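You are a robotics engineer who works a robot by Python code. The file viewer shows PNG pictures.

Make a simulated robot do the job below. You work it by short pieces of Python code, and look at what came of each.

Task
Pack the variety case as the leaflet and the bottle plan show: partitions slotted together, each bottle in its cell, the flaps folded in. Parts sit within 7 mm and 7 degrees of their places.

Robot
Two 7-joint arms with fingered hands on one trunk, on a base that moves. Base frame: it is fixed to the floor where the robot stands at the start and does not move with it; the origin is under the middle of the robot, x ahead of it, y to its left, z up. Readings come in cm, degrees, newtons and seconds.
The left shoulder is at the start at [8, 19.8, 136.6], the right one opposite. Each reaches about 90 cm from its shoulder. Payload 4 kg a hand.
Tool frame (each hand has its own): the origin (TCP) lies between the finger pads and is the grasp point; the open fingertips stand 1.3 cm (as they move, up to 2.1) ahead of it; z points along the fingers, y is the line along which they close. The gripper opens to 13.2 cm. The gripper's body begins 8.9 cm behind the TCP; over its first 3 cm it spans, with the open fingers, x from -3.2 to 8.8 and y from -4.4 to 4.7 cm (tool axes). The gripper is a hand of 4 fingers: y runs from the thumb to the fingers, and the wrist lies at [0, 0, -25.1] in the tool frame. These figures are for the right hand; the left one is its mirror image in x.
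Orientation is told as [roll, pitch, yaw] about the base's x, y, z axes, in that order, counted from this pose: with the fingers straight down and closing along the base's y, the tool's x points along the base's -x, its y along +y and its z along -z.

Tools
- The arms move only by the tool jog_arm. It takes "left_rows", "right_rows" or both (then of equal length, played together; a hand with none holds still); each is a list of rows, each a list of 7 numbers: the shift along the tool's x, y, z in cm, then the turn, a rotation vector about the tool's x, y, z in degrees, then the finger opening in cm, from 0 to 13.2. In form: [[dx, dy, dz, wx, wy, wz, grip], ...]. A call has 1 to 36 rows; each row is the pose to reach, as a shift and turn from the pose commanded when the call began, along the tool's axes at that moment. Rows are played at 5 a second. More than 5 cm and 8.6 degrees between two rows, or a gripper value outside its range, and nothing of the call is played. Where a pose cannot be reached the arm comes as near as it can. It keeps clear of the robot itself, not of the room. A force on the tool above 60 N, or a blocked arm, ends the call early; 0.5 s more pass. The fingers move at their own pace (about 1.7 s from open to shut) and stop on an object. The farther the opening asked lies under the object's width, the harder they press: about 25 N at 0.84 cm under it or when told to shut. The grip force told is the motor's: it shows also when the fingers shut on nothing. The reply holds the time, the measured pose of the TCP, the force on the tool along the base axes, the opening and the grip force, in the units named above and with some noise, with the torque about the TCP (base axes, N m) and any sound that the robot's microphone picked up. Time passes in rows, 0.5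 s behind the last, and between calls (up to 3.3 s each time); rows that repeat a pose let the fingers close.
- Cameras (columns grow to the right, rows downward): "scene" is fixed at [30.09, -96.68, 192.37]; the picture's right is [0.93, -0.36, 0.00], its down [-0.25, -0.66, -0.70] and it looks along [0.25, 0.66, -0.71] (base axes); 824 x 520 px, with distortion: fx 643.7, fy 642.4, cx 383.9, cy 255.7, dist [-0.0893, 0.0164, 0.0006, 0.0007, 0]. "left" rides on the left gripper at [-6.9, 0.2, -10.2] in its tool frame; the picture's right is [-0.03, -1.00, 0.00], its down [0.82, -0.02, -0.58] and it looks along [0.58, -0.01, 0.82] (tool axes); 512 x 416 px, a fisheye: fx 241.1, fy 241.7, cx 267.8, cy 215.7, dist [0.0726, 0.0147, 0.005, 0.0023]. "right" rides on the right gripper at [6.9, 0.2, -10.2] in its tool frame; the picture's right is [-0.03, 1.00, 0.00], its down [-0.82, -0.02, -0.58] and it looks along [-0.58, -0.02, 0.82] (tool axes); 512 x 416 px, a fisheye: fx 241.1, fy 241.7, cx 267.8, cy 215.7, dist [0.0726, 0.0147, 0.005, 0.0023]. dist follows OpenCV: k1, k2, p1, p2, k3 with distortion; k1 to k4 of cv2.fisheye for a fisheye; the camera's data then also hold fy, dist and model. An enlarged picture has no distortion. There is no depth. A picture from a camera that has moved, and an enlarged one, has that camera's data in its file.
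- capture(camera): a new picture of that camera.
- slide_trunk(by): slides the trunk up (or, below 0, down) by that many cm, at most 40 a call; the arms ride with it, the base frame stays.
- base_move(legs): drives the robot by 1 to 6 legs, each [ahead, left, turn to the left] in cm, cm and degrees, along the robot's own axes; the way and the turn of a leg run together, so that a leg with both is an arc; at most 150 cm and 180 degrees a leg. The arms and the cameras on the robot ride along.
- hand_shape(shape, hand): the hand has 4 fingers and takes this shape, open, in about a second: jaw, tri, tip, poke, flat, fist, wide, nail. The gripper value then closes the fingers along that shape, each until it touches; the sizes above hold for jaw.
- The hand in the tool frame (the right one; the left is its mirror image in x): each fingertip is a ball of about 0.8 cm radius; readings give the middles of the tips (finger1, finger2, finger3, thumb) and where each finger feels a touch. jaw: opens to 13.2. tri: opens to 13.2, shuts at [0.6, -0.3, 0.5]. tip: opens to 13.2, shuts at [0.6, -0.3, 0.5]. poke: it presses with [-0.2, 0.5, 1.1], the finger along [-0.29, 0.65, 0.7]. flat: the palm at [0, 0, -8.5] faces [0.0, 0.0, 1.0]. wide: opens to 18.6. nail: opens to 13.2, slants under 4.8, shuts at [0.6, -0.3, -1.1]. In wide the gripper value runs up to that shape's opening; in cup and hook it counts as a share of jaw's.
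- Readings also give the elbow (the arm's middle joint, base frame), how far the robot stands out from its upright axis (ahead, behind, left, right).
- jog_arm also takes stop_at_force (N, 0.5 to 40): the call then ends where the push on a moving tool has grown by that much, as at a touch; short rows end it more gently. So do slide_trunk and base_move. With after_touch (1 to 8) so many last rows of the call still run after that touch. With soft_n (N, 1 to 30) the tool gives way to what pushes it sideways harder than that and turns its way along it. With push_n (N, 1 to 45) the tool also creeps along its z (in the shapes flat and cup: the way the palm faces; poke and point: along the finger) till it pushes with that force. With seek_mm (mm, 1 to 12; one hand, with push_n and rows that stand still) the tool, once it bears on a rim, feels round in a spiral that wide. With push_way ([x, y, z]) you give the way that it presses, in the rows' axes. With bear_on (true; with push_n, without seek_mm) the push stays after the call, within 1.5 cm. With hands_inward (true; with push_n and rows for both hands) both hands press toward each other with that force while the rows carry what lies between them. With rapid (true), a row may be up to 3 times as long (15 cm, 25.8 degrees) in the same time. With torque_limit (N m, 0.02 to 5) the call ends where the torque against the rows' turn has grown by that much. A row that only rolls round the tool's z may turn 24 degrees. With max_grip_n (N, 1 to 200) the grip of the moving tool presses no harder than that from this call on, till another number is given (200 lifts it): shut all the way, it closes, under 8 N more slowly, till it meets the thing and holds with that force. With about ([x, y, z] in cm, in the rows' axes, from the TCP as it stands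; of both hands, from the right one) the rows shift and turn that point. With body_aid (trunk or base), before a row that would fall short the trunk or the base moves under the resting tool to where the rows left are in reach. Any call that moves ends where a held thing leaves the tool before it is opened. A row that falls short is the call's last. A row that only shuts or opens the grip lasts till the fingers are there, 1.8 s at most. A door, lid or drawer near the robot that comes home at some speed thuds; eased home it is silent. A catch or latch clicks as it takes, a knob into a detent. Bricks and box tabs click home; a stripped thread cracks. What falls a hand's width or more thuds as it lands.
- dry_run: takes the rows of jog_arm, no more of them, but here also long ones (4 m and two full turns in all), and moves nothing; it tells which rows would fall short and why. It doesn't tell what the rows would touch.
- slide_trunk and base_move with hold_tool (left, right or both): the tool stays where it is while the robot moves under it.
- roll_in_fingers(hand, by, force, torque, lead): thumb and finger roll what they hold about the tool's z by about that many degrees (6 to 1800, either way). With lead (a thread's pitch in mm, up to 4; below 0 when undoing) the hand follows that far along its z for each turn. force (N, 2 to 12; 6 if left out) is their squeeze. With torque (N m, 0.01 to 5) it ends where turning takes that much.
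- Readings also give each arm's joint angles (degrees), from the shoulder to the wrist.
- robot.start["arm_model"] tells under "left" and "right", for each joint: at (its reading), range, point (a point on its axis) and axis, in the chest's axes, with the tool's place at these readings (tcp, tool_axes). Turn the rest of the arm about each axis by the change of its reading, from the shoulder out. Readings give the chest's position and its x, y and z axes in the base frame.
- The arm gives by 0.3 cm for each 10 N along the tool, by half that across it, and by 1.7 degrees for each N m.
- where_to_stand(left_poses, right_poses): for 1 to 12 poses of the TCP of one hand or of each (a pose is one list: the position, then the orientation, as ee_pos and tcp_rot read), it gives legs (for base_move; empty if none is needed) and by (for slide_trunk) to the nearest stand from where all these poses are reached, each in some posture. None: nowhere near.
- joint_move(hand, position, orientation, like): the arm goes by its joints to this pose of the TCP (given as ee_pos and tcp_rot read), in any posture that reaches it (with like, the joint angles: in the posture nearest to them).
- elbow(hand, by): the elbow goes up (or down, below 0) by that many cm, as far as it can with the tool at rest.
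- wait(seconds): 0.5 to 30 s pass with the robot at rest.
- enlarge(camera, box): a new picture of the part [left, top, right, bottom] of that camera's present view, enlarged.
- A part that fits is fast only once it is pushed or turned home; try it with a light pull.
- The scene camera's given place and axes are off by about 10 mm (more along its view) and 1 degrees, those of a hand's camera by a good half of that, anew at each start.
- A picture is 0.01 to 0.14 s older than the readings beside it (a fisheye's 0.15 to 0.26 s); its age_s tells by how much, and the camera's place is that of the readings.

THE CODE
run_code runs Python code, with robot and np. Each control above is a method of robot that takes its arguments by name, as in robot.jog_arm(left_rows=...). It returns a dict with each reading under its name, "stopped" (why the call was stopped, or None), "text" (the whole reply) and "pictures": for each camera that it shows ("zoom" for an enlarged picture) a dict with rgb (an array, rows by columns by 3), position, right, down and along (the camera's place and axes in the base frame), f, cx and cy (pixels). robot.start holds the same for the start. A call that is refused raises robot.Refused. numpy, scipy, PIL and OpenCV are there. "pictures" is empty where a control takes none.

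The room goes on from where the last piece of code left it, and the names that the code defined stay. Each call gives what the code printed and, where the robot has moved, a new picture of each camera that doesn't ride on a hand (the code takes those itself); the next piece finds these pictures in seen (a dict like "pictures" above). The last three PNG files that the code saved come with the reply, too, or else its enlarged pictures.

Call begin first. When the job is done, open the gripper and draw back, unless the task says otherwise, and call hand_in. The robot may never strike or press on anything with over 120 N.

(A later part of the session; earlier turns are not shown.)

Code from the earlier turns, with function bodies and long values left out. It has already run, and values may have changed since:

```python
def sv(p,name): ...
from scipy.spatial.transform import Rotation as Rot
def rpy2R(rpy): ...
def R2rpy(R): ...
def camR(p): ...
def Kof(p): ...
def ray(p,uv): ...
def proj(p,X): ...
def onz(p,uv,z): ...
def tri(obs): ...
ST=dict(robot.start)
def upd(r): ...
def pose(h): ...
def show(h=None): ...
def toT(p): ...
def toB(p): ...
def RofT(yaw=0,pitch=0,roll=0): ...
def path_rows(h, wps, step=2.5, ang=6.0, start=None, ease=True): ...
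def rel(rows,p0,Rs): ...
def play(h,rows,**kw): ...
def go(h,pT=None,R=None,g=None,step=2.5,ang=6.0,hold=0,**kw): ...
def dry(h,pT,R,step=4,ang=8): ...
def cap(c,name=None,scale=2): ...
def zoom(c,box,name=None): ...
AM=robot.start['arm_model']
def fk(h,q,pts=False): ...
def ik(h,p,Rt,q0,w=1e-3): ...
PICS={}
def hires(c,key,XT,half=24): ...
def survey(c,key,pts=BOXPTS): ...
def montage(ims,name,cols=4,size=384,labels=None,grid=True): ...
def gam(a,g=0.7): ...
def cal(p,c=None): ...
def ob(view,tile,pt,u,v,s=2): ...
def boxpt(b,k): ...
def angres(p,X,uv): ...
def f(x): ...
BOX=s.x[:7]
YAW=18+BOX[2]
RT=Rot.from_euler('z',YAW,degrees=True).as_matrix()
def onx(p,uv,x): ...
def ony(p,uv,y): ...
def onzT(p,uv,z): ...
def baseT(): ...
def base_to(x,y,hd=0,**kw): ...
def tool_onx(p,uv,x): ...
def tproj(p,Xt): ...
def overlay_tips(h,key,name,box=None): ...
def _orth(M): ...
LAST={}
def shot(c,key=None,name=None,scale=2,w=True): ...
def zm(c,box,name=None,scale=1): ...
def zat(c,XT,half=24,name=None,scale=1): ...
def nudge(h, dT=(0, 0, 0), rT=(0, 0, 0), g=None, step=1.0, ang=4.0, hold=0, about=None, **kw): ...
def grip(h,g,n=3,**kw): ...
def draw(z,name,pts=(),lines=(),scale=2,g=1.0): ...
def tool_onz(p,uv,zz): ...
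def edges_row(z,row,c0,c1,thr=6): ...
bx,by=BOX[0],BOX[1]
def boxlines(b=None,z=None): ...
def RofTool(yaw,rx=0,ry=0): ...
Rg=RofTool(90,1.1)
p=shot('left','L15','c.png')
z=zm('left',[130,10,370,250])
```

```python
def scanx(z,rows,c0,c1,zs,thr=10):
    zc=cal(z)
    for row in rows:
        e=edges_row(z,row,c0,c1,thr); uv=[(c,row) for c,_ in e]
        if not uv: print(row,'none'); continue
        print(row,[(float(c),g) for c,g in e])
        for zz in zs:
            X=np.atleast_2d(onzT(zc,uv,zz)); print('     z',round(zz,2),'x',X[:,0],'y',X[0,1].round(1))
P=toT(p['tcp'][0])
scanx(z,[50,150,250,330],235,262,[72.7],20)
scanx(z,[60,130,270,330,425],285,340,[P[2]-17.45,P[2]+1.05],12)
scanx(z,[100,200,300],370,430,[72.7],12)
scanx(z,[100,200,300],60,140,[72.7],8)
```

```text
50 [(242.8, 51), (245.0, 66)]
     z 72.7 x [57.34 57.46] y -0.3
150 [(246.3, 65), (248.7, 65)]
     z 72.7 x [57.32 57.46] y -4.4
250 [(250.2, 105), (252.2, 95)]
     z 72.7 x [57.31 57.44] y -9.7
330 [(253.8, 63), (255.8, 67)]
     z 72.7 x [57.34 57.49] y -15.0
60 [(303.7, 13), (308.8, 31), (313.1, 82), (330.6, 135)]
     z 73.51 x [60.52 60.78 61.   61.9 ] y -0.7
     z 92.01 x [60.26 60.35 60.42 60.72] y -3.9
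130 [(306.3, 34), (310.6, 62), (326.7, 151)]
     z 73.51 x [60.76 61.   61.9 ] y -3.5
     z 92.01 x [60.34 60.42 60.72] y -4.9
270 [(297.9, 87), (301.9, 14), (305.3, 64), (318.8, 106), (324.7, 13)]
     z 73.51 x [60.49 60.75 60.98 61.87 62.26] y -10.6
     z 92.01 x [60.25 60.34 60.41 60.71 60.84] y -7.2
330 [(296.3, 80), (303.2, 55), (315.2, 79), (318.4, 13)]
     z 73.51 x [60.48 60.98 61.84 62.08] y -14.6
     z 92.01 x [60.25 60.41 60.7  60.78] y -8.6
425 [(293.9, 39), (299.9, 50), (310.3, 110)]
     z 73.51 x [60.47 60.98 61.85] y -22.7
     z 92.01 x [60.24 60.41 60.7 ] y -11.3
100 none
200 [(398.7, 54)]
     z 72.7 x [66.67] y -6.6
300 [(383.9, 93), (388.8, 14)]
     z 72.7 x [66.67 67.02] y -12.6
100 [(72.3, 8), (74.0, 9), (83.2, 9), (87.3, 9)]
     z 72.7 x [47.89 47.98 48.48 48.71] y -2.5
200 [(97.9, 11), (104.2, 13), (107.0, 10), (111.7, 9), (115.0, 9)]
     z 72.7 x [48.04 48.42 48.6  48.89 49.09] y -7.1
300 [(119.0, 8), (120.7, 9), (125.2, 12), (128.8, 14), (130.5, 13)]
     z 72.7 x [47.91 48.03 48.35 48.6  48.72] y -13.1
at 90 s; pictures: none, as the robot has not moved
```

```python
nudge('left',(-0.02,0,0),(0,0.2,0))
r=nudge('left',(0,0,-1.6),step=0.1,stop_at_force=3); print(r['text'])
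r=upd(robot.wait(seconds=1)); print(r['left_mean force'] if 'left_mean force' in r else r['left_ft_force']); show('left')
p=shot('left','L16'); print(toT(p['tcp'][0]),R2rpy(RT.T@p['tcp'][1]))
z=zm('left',[130,10,370,250]); draw(z,'a.png',g=0.8)
P=toT(p['tcp'][0])
scanx(z,[50,250],235,262,[72.7],20)
scanx(z,[270,330,425],285,340,[72.7,P[2]+1.05],12)
```

```text
STOPPED: stopped in row 11 (left hand): the force on the tool changed by as much as was asked; the commanded pose now lies on the row's line, as far along as the tool got
clock: 93.4
left_ee_pos: [61.2, 8.26, 90.11]
left_tcp_rot: [-1.0, -0.1, 109.2]
left_ft_force: [-0.4, 0.1, -0.3]
left_moment: [-0.01, -0.01, 0.01]
left_width: 0.57
left_gripper_force: 14.5
left_shape: jaw
left_fingertips: [[-1.83, 0.77, 0.28], [1.86, 0.79, 0.31], [1.8, -0.67, 0.34], [-1.83, -0.72, 0.25]]
left_touch: [[-1.76, 0.07, 0.32], [1.78, 0.18, 0.25], [1.86, -0.14, 0.34], [-1.73, -0.16, 0.32]]
left_joint angles: [-22.1, 27.2, 25.9, 34.1, 146.9, 104.0, -10.5]
left_elbow: [30.11, 9.77, 120.47]
right_ee_pos: [66.7, -47.68, 106.62]
right_tcp_rot: [0.1, 0.1, 19.3]
right_ft_force: [-0.9, -0.3, 0.6]
right_moment: [-0.03, 0.04, 0.0]
right_width: 13.18
right_gripper_force: 0.1
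right_shape: jaw
right_fingertips: [[1.79, 7.48, 0.51], [-1.83, 7.4, 0.56], [-1.9, -7.37, 0.53], [1.8, -7.36, 0.53]]
right_joint angles: [43.6, 22.1, 34.2, 61.5, 106.8, 162.9, -26.9]
right_elbow: [40.46, -36.05, 120.95]
left joints allow a turn about the tool's z of: [160.0, -180.0]
trunk travel left (down, up): [-83.7, 0.3]
robot x, y, heading: [6.02, -10.3, 18.9]
stands out: [63.7, 27.5, 28.4, 63.4]
chest position: [6.39, -10.6, 142.71]
chest axes: [[0.9447, 0.328, -0.0028], [-0.328, 0.9447, 0.0017], [0.0032, -0.0007, 1.0]]
stopped in row 11 (left hand): the force on the tool changed by as much as was asked; the commanded pose now lies on the row's line, as far along as the tool got
[0.09, 0.17, 0.08]
left T [ 60.52 -12.37  90.18] rpyT [-1.  -0.1 90.1] F [ 0.2  1.1 -0.1] M [-0.03  0.   -0.02] w 0.57 gf 15.2 q [-22.2, 27.3, 25.8, 34.0, 146.9, 103.9, -10.4] stop None
[ 60.6  -12.44  90.17] [-0.97 -0.13 90.03]
50 [(241.8, 50), (244.0, 63)]
     z 72.7 x [57.35 57.47] y -0.6
250 [(249.7, 81), (251.8, 83)]
     z 72.7 x [57.34 57.48] y -9.7
270 [(297.8, 57), (302.2, 13), (305.4, 61), (318.8, 104), (324.4, 12)]
     z 72.7 x [60.47 60.76 60.97 61.86 62.23] y -10.9
     z 91.22 x [60.24 60.34 60.41 60.7  60.83] y -7.4
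330 [(296.2, 55), (303.2, 53), (315.3, 73), (318.3, 14)]
     z 72.7 x [60.46 60.97 61.84 62.06] y -14.8
     z 91.22 x [60.24 60.41 60.7  60.77] y -8.8
425 [(293.9, 40), (299.9, 51), (310.3, 102)]
     z 72.7 x [60.46 60.97 61.84] y -22.9
     z 91.22 x [60.24 60.41 60.7 ] y -11.4
at 95 s; pictures: scene, a.png
```

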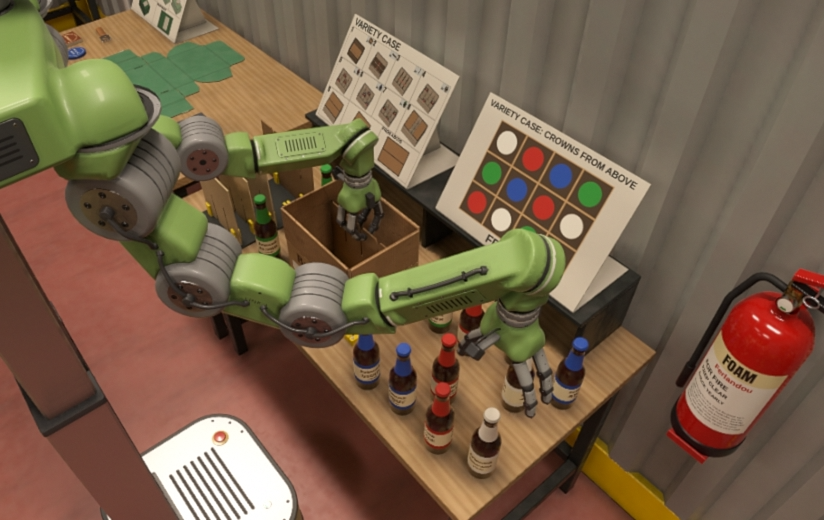

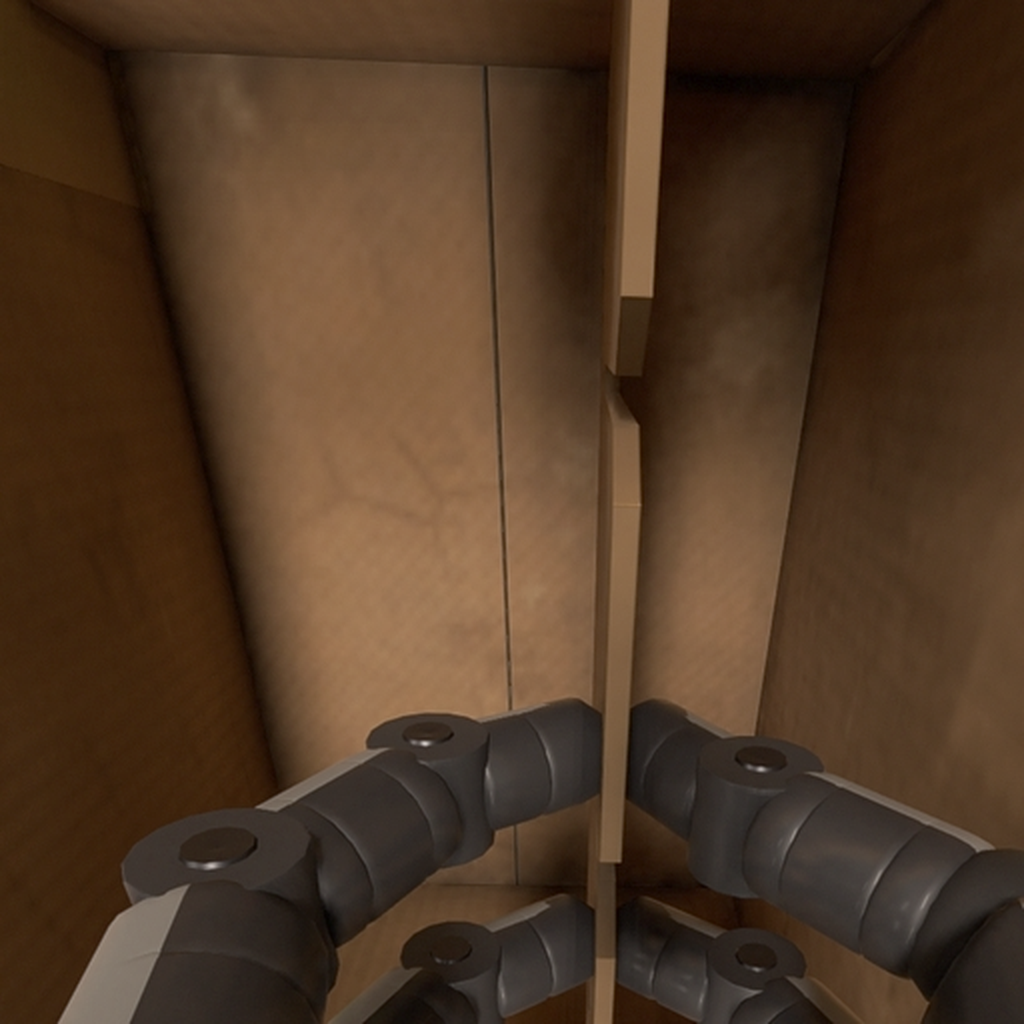

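```python
r=nudge('left',(0,0,-0.25),step=0.05,hold=3); print(r['left_mean force'],[l for l in r['text'].split('\n') if 'sound' in l or 'click' in l or 'heard' in l])
r=nudge('left',(0,0,0.2),step=0.05,hold=3); print(r['left_mean force'])
r=grip('left',0.0,n=3,max_grip_n=3); print(r['left_width'],r['left_gripper_force'],r['left_fingertips'])
r=grip('left',1.2,n=5); print(r['left_width'],r['left_gripper_force'],r['left_fingertips'],r.get('left_touch'))
upd(robot.wait(seconds=1.5))
p=shot('left','L17'); print(toT(p['tcp'][0]),R2rpy(RT.T@p['tcp'][1]))
z=zm('left',[130,10,370,250]); draw(z,'a.png',g=0.8)
scanx(z,[50,250],235,262,[72.7],20)
scanx(z,[270,330,425],285,340,[72.7,91.2],12)
```

```text
[-0.32, 0.37, 5.14] []
[0.46, -1.17, 2.91]
0.63 3.2 [[-1.86, 0.75, 0.41], [1.81, 0.87, 0.49], [1.75, -0.93, 0.34], [-1.81, -0.76, 0.34]]
1.23 0.0 [[-1.79, 1.31, 0.47], [1.82, 1.38, 0.44], [1.79, -1.26, 0.56], [-1.72, -1.42, 0.46]] None
[ 60.51 -12.42  90.07] [-1.1  -0.16 90.04]
50 [(242.4, 49), (244.8, 63)]
     z 72.7 x [57.34 57.46] y -0.6
250 [(250.0, 104), (252.2, 95)]
     z 72.7 x [57.32 57.46] y -9.7
270 [(297.9, 132), (303.0, 32), (313.5, 16)]
     z 72.7 x [60.42 60.76 61.45] y -10.8
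     z 91.2 x [60.15 60.26 60.49] y -7.4
330 [(296.2, 123), (300.9, 25), (307.4, 16), (309.1, 16), (314.2, 13), (323.0, 12)]
     z 72.7 x [60.41 60.75 61.21 61.34 61.7  62.34] y -14.8
     z 91.2 x [60.14 60.26 60.41 60.45 60.57 60.78] y -8.7
425 [(293.9, 153), (297.8, 28)]
     z 72.7 x [60.41 60.74] y -22.8
     z 91.2 x [60.14 60.25] y -11.4
at 103 s; pictures: scene, a.png
```

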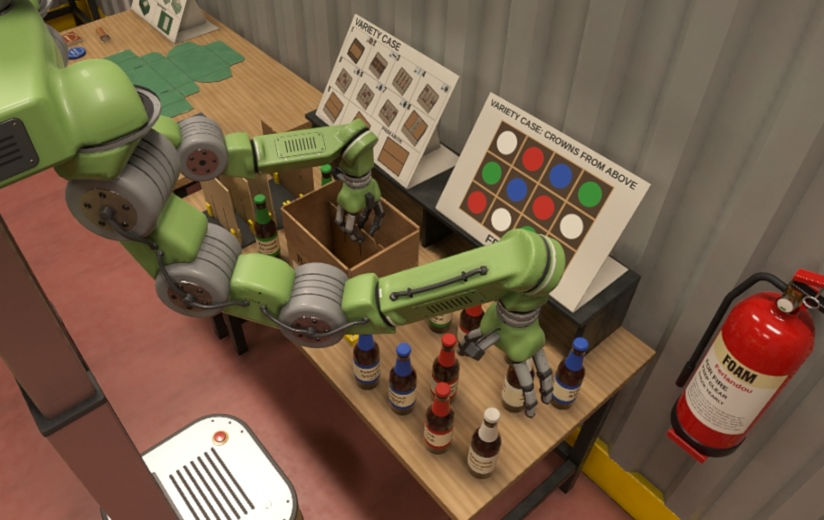

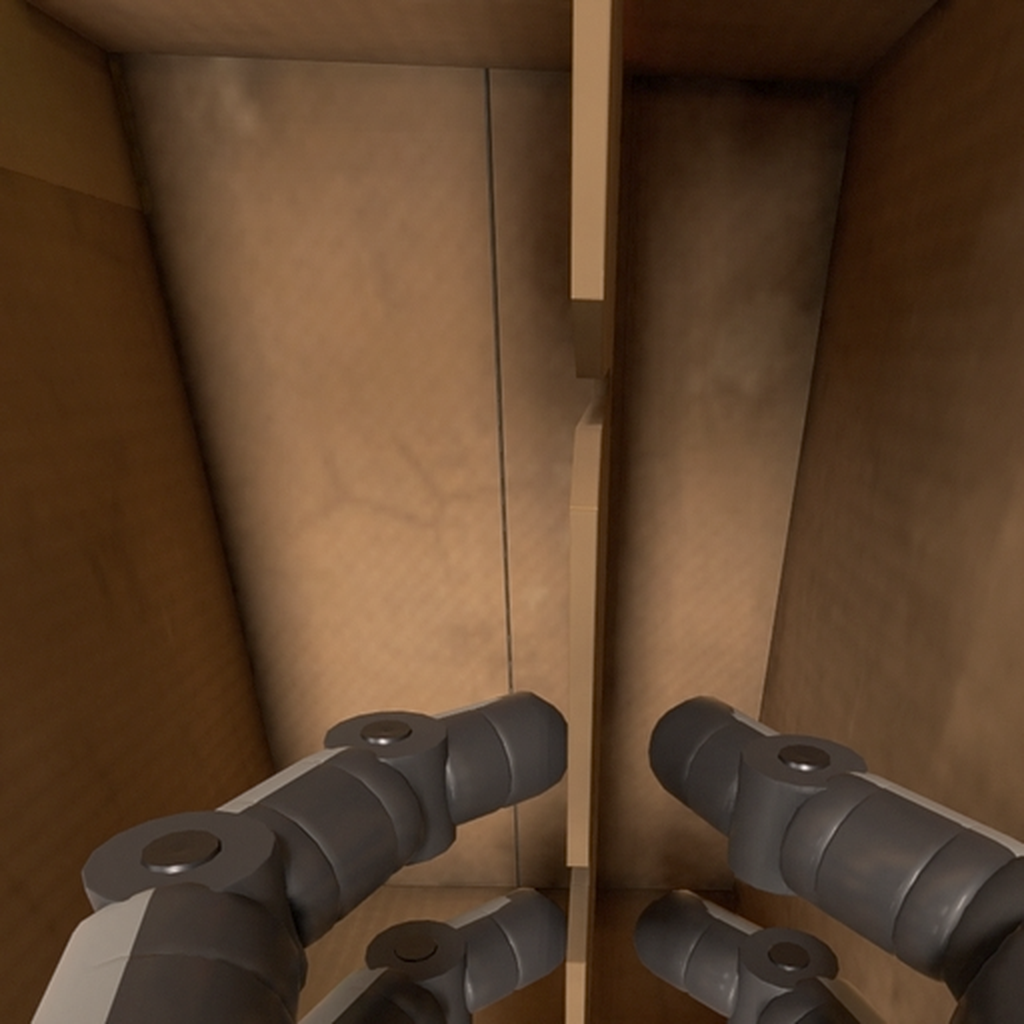

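```python
def lean_meas(show_img=None):
    p=shot('left'); z=zm('left',[130,10,370,250]); zc=cal(z)
    e=edges_row(z,250,235,262,20); seam=np.mean(onzT(zc,[(c,250) for c,_ in e],72.7)[:,0])
    e=[c for c,g in edges_row(z,100,270,345,45)]
    print('tcp',toT(p['tcp'][0]),'seam %.2f'%seam,'top',np.atleast_2d(onzT(zc,[(c,100) for c in e],91.2))[:,0]-seam)
    if show_img: draw(z,show_img,g=0.8)
    return z
lean_meas()
for i in range(5):
    nudge('left',(0.1,0,0),step=0.02); upd(robot.wait(seconds=1)); z=lean_meas('a.png')
```

```text
tcp [ 60.5  -12.41  90.07] seam 57.36 top [2.48 2.78]
tcp [ 60.69 -12.42  90.11] seam 57.38 top [2.67 2.97]
tcp [ 60.84 -12.41  90.  ] seam 57.50 top [2.72 3.02]
tcp [ 60.86 -12.45  90.08] seam 57.42 top [3.72]
tcp [ 61.06 -12.41  90.06] seam 57.49 top [3.85]
tcp [ 61.01 -12.44  90.09] seam 57.40 top [3.91]
at 117 s; pictures: scene, a.png
```

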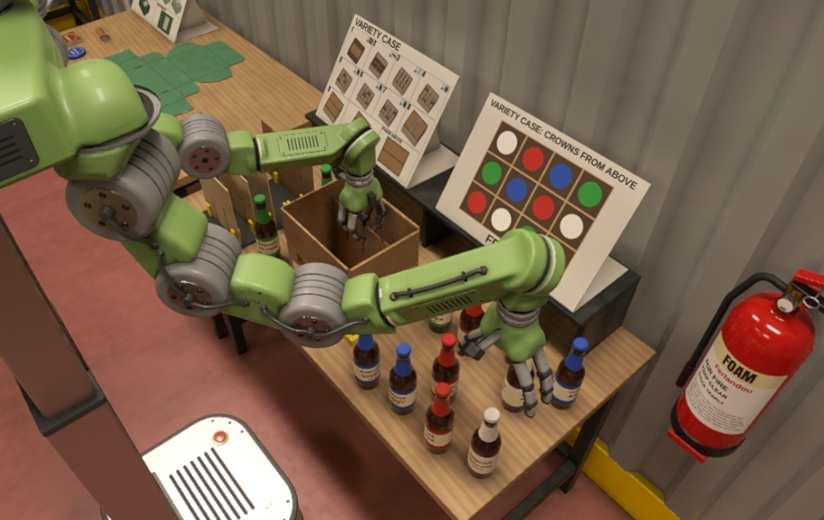

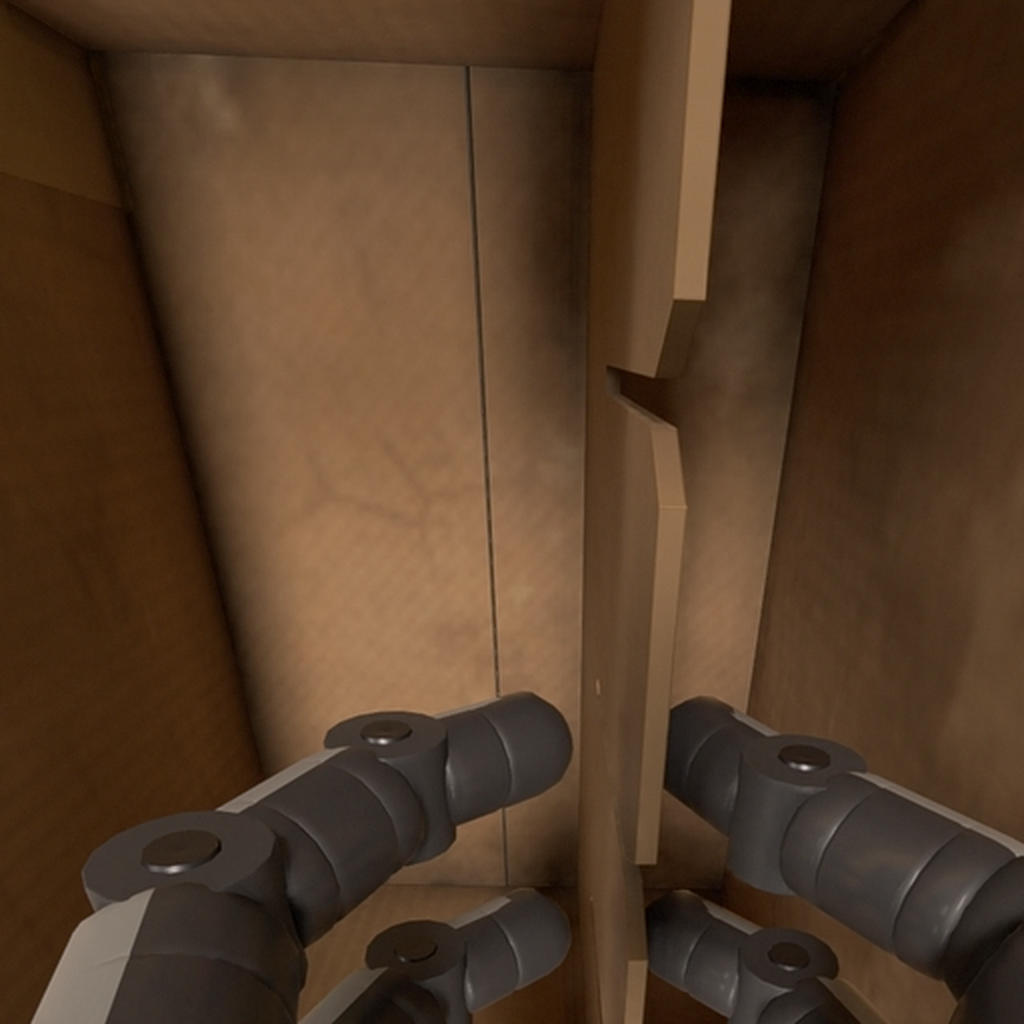

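```python
nudge('left',(-0.45,0,0),step=0.05); lean_meas()
r=grip('left',0.6,n=5); print(r['left_width'],r['left_gripper_force'],r['left_fingertips'],r.get('left_touch'))
upd(robot.wait(seconds=2))
for i in range(3): z=lean_meas('a.png')
zm('left',[245,140,305,240],'b.png',2)
```

```text
tcp [ 60.74 -12.49  90.06] seam 57.55 top [2.56 2.85]
0.52 0.0 [[-1.86, 1.09, 0.46], [1.85, 1.11, 0.56], [1.76, -1.18, 0.45], [-1.81, -1.1, 0.65]] None
tcp [ 60.73 -12.5   90.07] seam 57.52 top [3.47]
tcp [ 60.73 -12.5   90.07] seam 57.52 top [3.48]
tcp [ 60.73 -12.5   90.07] seam 57.52 top [3.47]
at 125 s; pictures: scene, a.png, b.png
```

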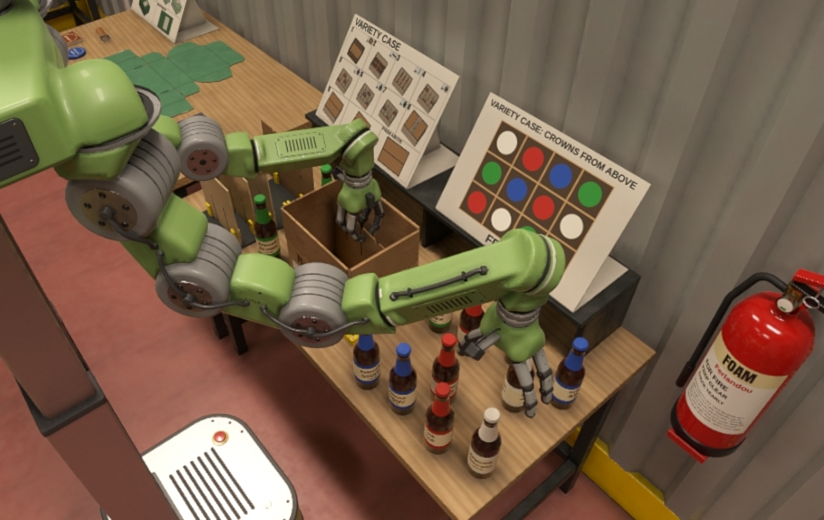

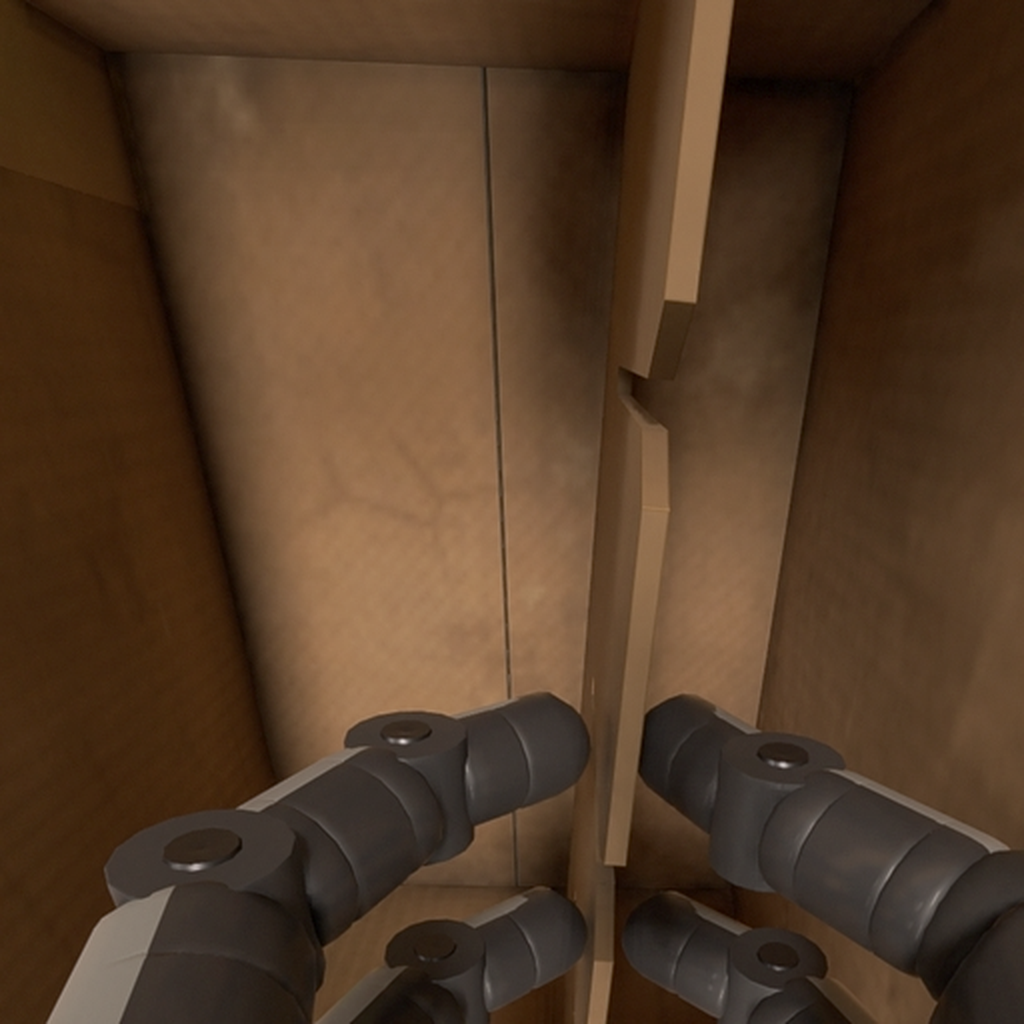

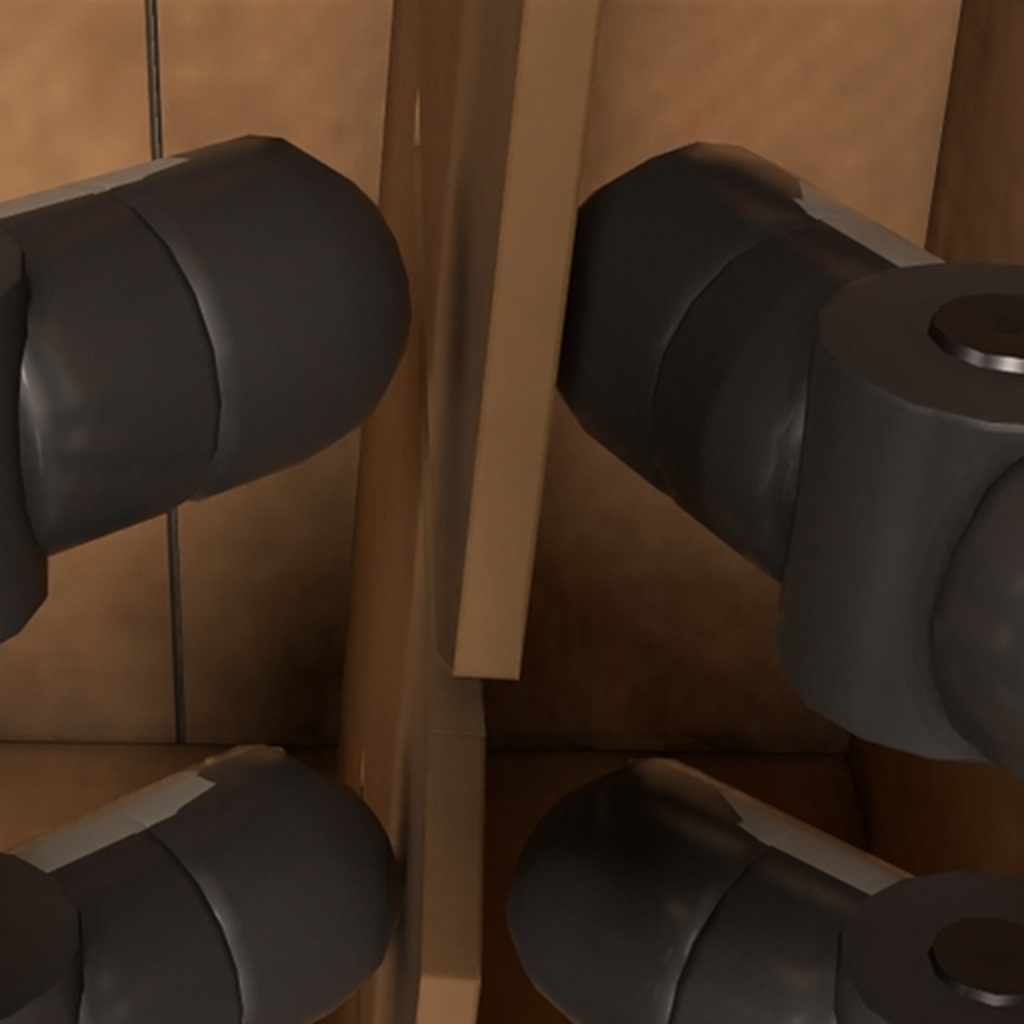

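```python
z1=zm('left',[130,10,370,250])
scanx(z1,[50,250],235,262,[72.7],20)
scanx(z1,[60,130,270,330,425],275,365,[72.7,91.2],12)
upd(robot.wait(seconds=3)); shot('left',None,'a.png')
z2=zm('left',[130,10,370,250])
scanx(z2,[60,330],275,365,[72.7,91.2],12)
zat('scene',[bx,by,90],50,'c.png')
```

```text
50 [(241.0, 53), (243.3, 58)]
     z 72.7 x [57.46 57.58] y -0.7
250 [(249.1, 111), (251.1, 108)]
     z 72.7 x [57.45 57.58] y -9.8
60 [(312.2, 21), (327.7, 14), (341.2, 63), (358.9, 140)]
     z 72.7 x [61.08 61.87 62.56 63.47] y -0.9
     z 91.2 x [60.53 60.79 61.02 61.32] y -4.2
130 [(321.7, 18), (333.9, 59), (350.0, 114)]
     z 72.7 x [61.74 62.41 63.3 ] y -3.7
     z 91.2 x [60.74 60.97 61.26] y -5.1
270 [(296.2, 73), (308.6, 15), (319.0, 61), (332.0, 48)]
     z 72.7 x [60.5  61.32 62.   62.86] y -10.9
     z 91.2 x [60.33 60.61 60.83 61.12] y -7.5
330 [(291.7, 73), (312.6, 47), (324.1, 29)]
     z 72.7 x [60.27 61.77 62.6 ] y -14.9
     z 91.2 x [60.26 60.76 61.03] y -8.8
425 [(284.9, 26), (299.2, 29), (302.5, 61), (313.1, 93)]
     z 72.7 x [59.84 61.04 61.31 62.2 ] y -22.9
     z 91.2 x [60.12 60.51 60.6  60.9 ] y -11.4
60 [(312.3, 23), (328.0, 14), (341.3, 64), (358.9, 149)]
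     z 72.7 x [61.08 61.89 62.57 63.47] y -0.9
     z 91.2 x [60.53 60.79 61.02 61.32] y -4.2
330 [(291.7, 78), (312.6, 52), (324.2, 33)]
     z 72.7 x [60.27 61.77 62.61] y -14.9
     z 91.2 x [60.26 60.76 61.03] y -8.8
at 129 s; pictures: scene, a.png, c.png
```

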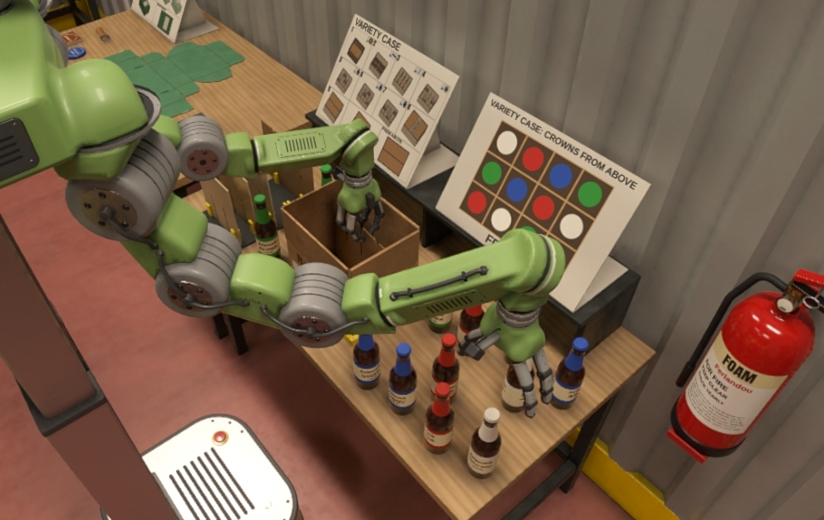

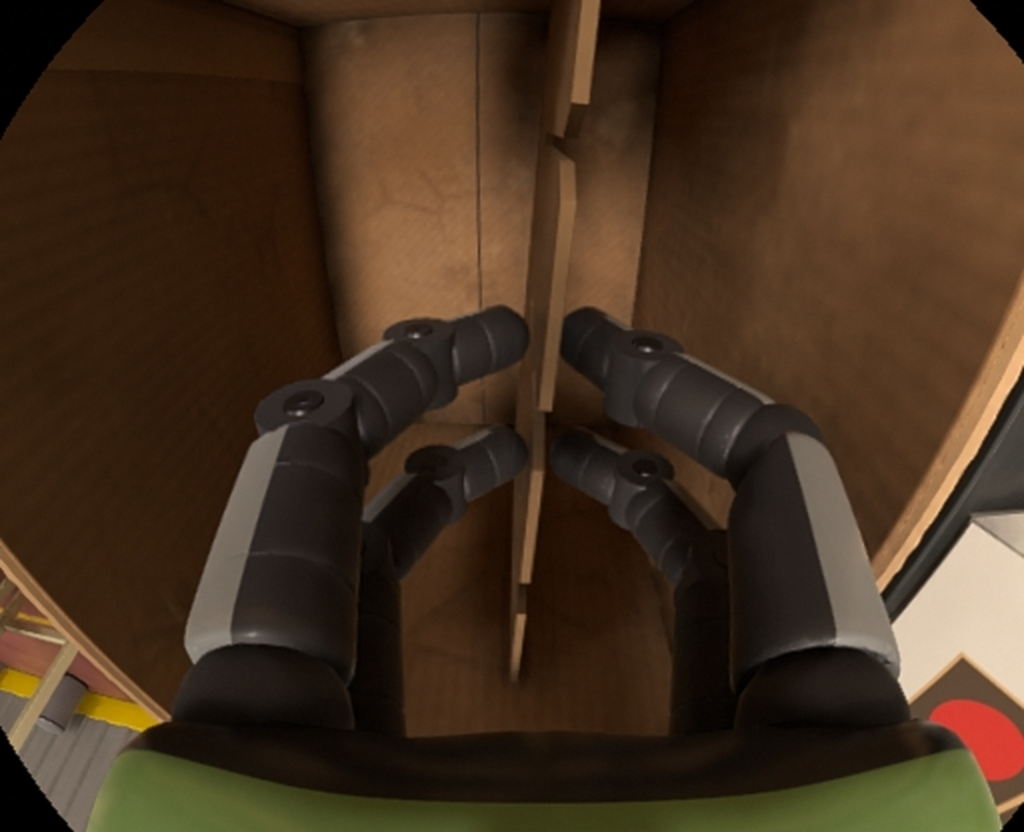

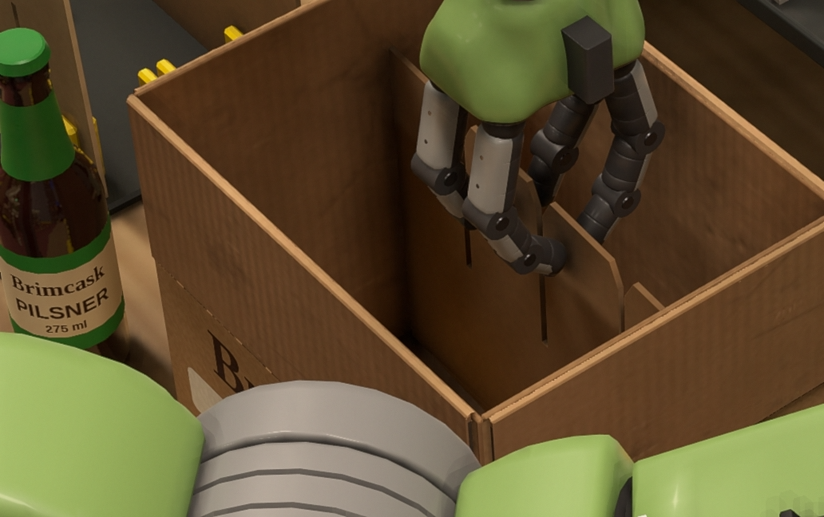

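```python
r=grip('left',1.5,n=3); print(r['left_width'],r['left_fingertips'],r.get('left_touch'))
for i in range(2):
    upd(robot.wait(seconds=2)); shot('left')
    z2=zm('left',[130,10,370,250]); scanx(z2,[60,330],255,385,[72.7,91.2],14)
draw(z2,'a.png',g=0.8)
```

```text
1.46 [[-1.76, 1.6, 0.52], [1.82, 1.59, 0.45], [1.76, -1.53, 0.56], [-1.83, -1.5, 0.61]] None
60 [(309.2, 169), (327.0, 145)]
     z 72.7 x [60.93 61.84] y -0.9
     z 91.2 x [60.48 60.78] y -4.2
330 [(302.2, 100), (312.2, 15), (382.3, 86)]
     z 72.7 x [61.03 61.74 66.8 ] y -14.9
     z 91.2 x [60.51 60.75 62.42] y -8.8
60 [(309.2, 163), (327.0, 141)]
     z 72.7 x [60.93 61.84] y -0.9
     z 91.2 x [60.48 60.78] y -4.2
330 [(302.2, 97), (382.3, 82)]
     z 72.7 x [61.03 66.8 ] y -14.9
     z 91.2 x [60.51 62.42] y -8.8
at 135 s; pictures: scene, a.png
```

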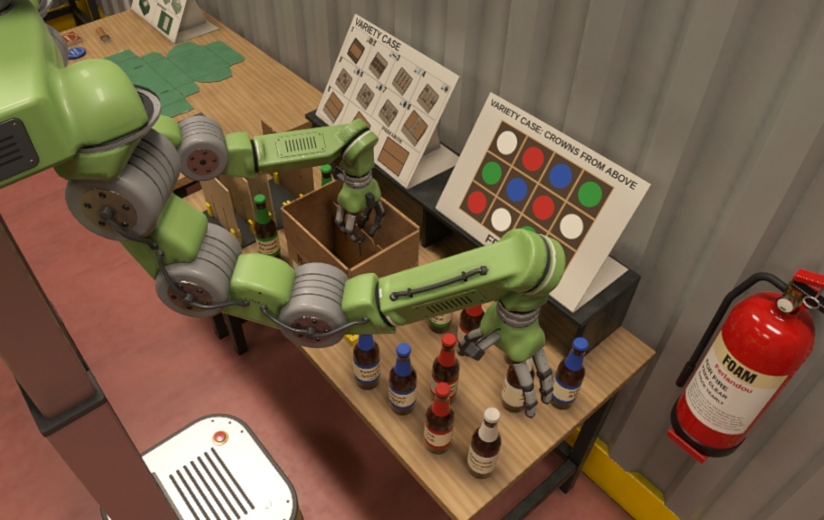

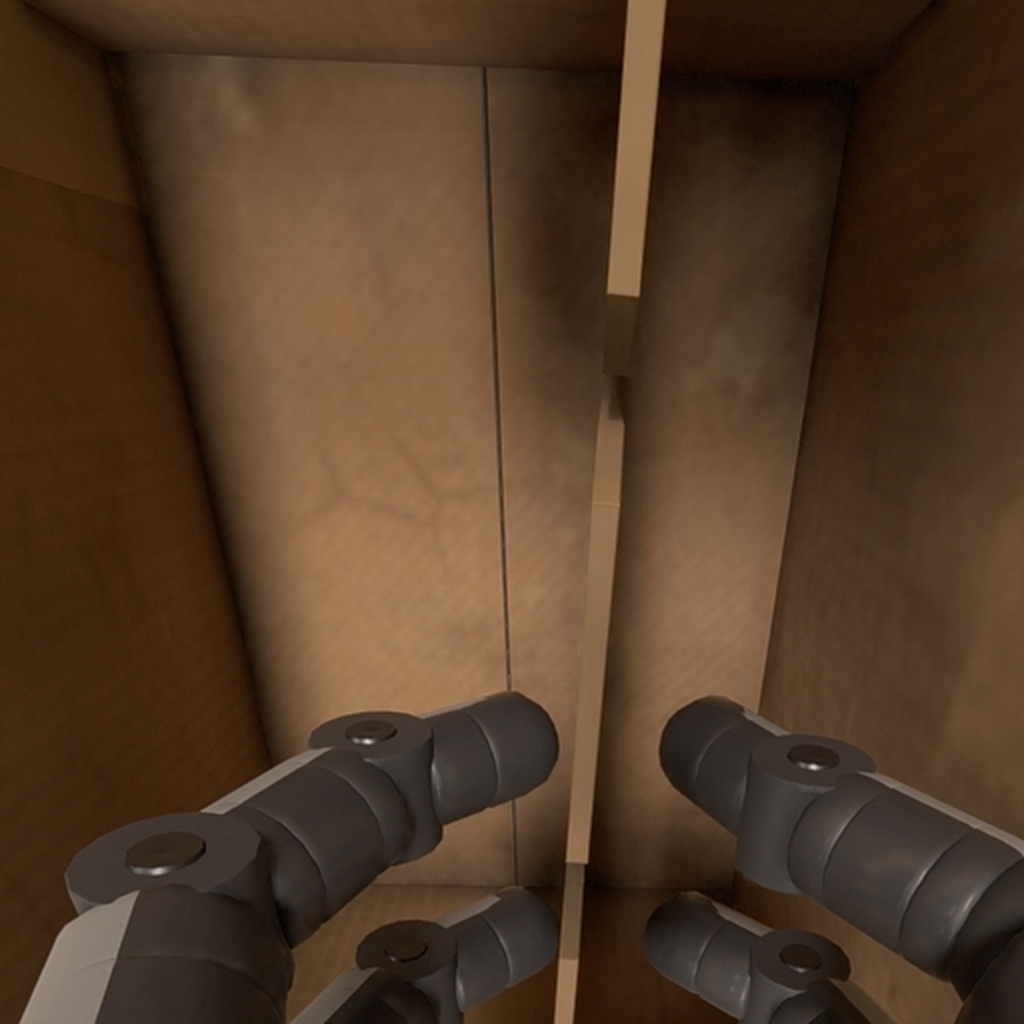

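```python
nudge('left',(-0.15,0,-0.8),step=0.2)
nudge('left',(0,6.4,0),step=0.3,stop_at_force=4); show('left')
shot('left',None,'a.png')
print(robot.where_to_stand(left_poses=[list(toB([65.8,33.8,90.6]))+[0,0,90+YAW],list(toB([63,-6,115]))+[0,0,90+YAW]],right_poses=[list(toB([54.8,-20,88]))+[0,0,90+YAW]])['text'])
```

```text
left T [60.44 -6.09 89.46] rpyT [-1.  -0.1 90.2] F [-0.3  0.4 -0.6] M [ 0.02 -0.02  0.03] w 1.46 gf 0.1 q [-15.6, 20.1, 30.2, 38.3, 146.1, 105.9, -17.9] stop None
legs: [[15.0, 7.5, 0.0]]
by: 0.0
at 141 s; pictures: scene, a.png
```

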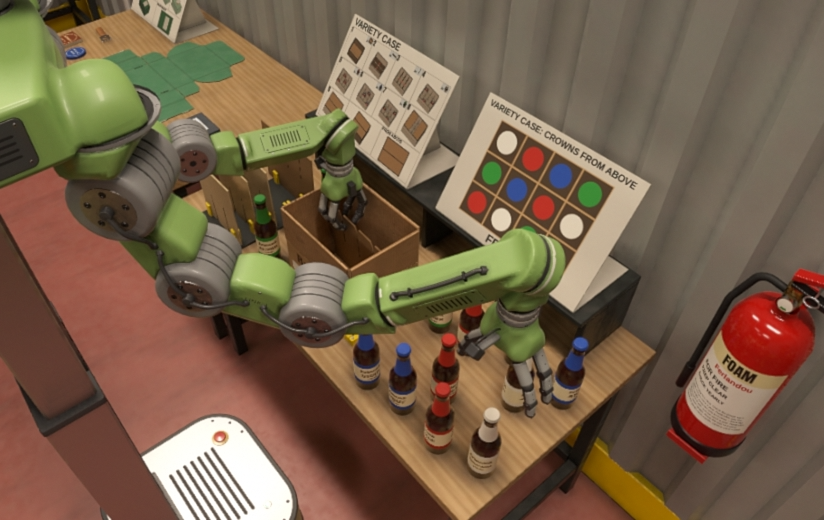

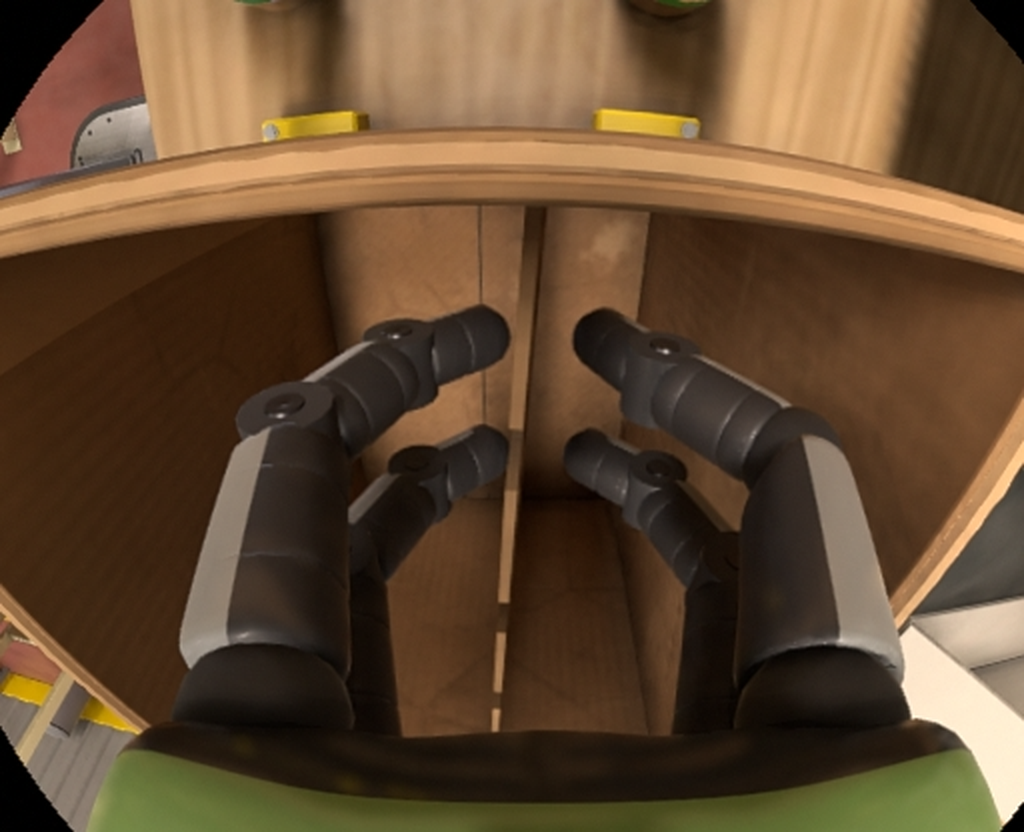

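```python
def reach(h,base,pT,RB,q0=None,cz=142.6):
    # chest frame aligned with T
    p=np.array(pT,float)-[base[0],base[1],cz]; Rt=RT.T@RB
    sh=np.array(AM[h]['point'][1]); az=np.degrees(np.arctan2(p[1]-sh[1],p[0]-sh[0])); yaw=R2rpy(Rt)[2]
    if q0 is None:
        q0=np.array([az,22,45,35,130,135,((yaw-az-135)+180)%360-180]) if h=='left' else np.array([-az,22,45,35,130,135,((az-yaw+45)+180)%360-180])
    q,e=ik(h,p,Rt,q0); return q,e
for base in[(3.3,-4),(5,-4),(5,-8),(7,-6)]:
    out=[]
    for h,pT,yw in[('left',(65.8,33.8,90.3),90),('left',(65.8,33.8,114.5),90),('left',(63,-6,114.5),100),('left',(54.3,-6,89.3),90),('left',(54.2,27.6,90.3),90),('left',(54.2,27.6,104),90),('left',(58,27.6,114.5),90),('left',(57.4,-6,114.5),180),('right',(54.8,-20,88),90),('right',(54.8,-20,102),90)]:
        out.append(reach(h,base,pT,RofT(yw))[1])
    print(base,np.array(out))
```

```text
(3.3, -4) [0. 0. 0. 0. 0. 0. 0. 0. 0. 0.]
(5, -4) [0. 0. 0. 0. 0. 0. 0. 0. 0. 0.]
(5, -8) [0. 0. 0. 0. 0. 0. 0. 0. 0. 0.]
(7, -6) [0. 0. 0. 0. 0. 0. 0. 0. 0. 0.]
at 141 s; pictures: none, as the robot has not moved
```

```python
base_to(5,-5,hold_tool='left'); show()
shot('left',None,'a.png')
shot('right','R2','b.png')
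```

```text
base (array([ 4.87, -4.99]), np.float64(0.0019989364649077856))
left T [60.4  -5.84 89.36] rpyT [-1.  -0.1 90.1] F [-0.6 -0.3  0.2] M [-0.01  0.04  0.  ] w 1.46 gf 0.1 q [-23.9, 21.1, 28.7, 38.8, 145.9, 106.0, -9.7] stop None
right T [ 49.82 -59.79 106.5 ] rpyT [0.1 0.1 0.1] F [-0.4  0.1 -0.4] M [-0.02 -0.   -0.02] w 13.18 gf 0.0 q [43.6, 22.1, 34.2, 61.5, 106.8, 162.9, -26.9] stop None
at 145 s; pictures: scene, a.png, b.png
```

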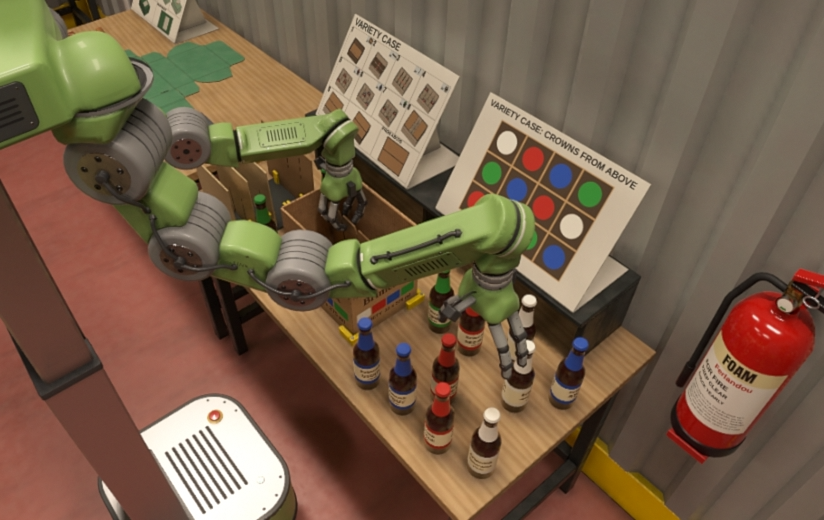

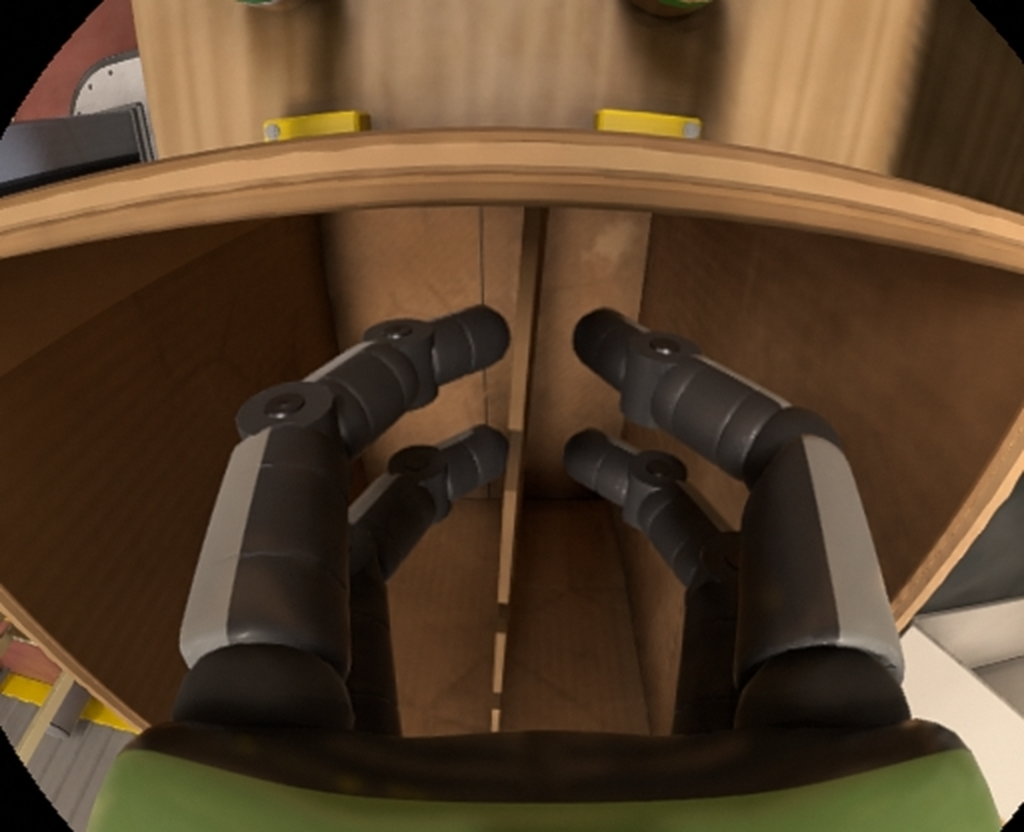

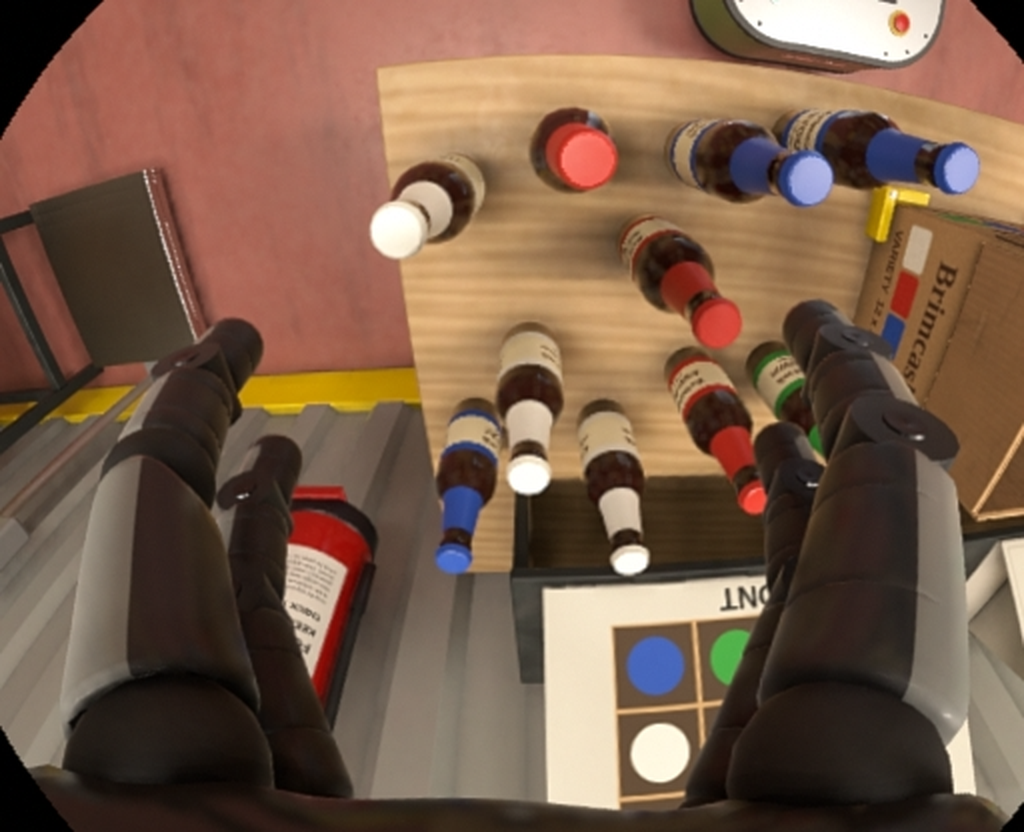

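```python
p=PICS['R2']
px={'W1':(398,229),'R1':(585,157),'B1':(808,177),'B2':(957,168),'R2':(717,322),'W2':(529,475),'B3':(453,557),'W3':(629,560),'R3':(753,498),'G1':(818,438)}
BOT={k:onzT(cal(p),np.array(v)/2,92.3) for k,v in px.items()}
BOT['G2']=np.array([47.5,10.2,92.3]); BOT['G3']=np.array([66.6,10.2,92.3])
for k,v in BOT.items(): print(k,v)
CZ={}
def capshots(c,key,names):
    for k in names:
        u,v=proj(cal(LAST[c]),toB(BOT[k]))
        if 22<u<490 and 22<v<340 and np.hypot(u-268,v-216)<290: CZ[(key,k)]=zat(c,BOT[k],20)
RB=list(px)
capshots('right','R2',RB)
go('right',[60,-52,106],RofT(90)); shot('right','R3','a.png'); capshots('right','R3',RB); show('right')
keys=list(CZ); montage([CZ[k]['rgb'] for k in keys],'b.png',6,200,keys)
```

```text
W1 [ 47.38 -66.69  92.3 ]
R1 [ 44.28 -57.32  92.3 ]
B1 [ 44.57 -45.75  92.3 ]
B2 [ 42.79 -36.16  92.3 ]
R2 [ 52.83 -49.7   92.3 ]
W2 [ 63.57 -60.57  92.3 ]
B3 [ 71.89 -66.82  92.3 ]
W3 [ 72.67 -52.96  92.3 ]
R3 [ 66.45 -44.2   92.3 ]
G1 [ 61.11 -40.58  92.3 ]
G2 [47.5 10.2 92.3]
G3 [66.6 10.2 92.3]
right T [ 59.88 -51.88 106.32] rpyT [ 0.   0.  90.1] F [-0.2 -0.6  0. ] M [0.   0.   0.01] w 13.18 gf 0.1 q [30.1, 26.2, 41.2, 41.6, 126.1, 140.0, -84.1] stop None
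at 150 s; pictures: scene, a.png, b.png
```

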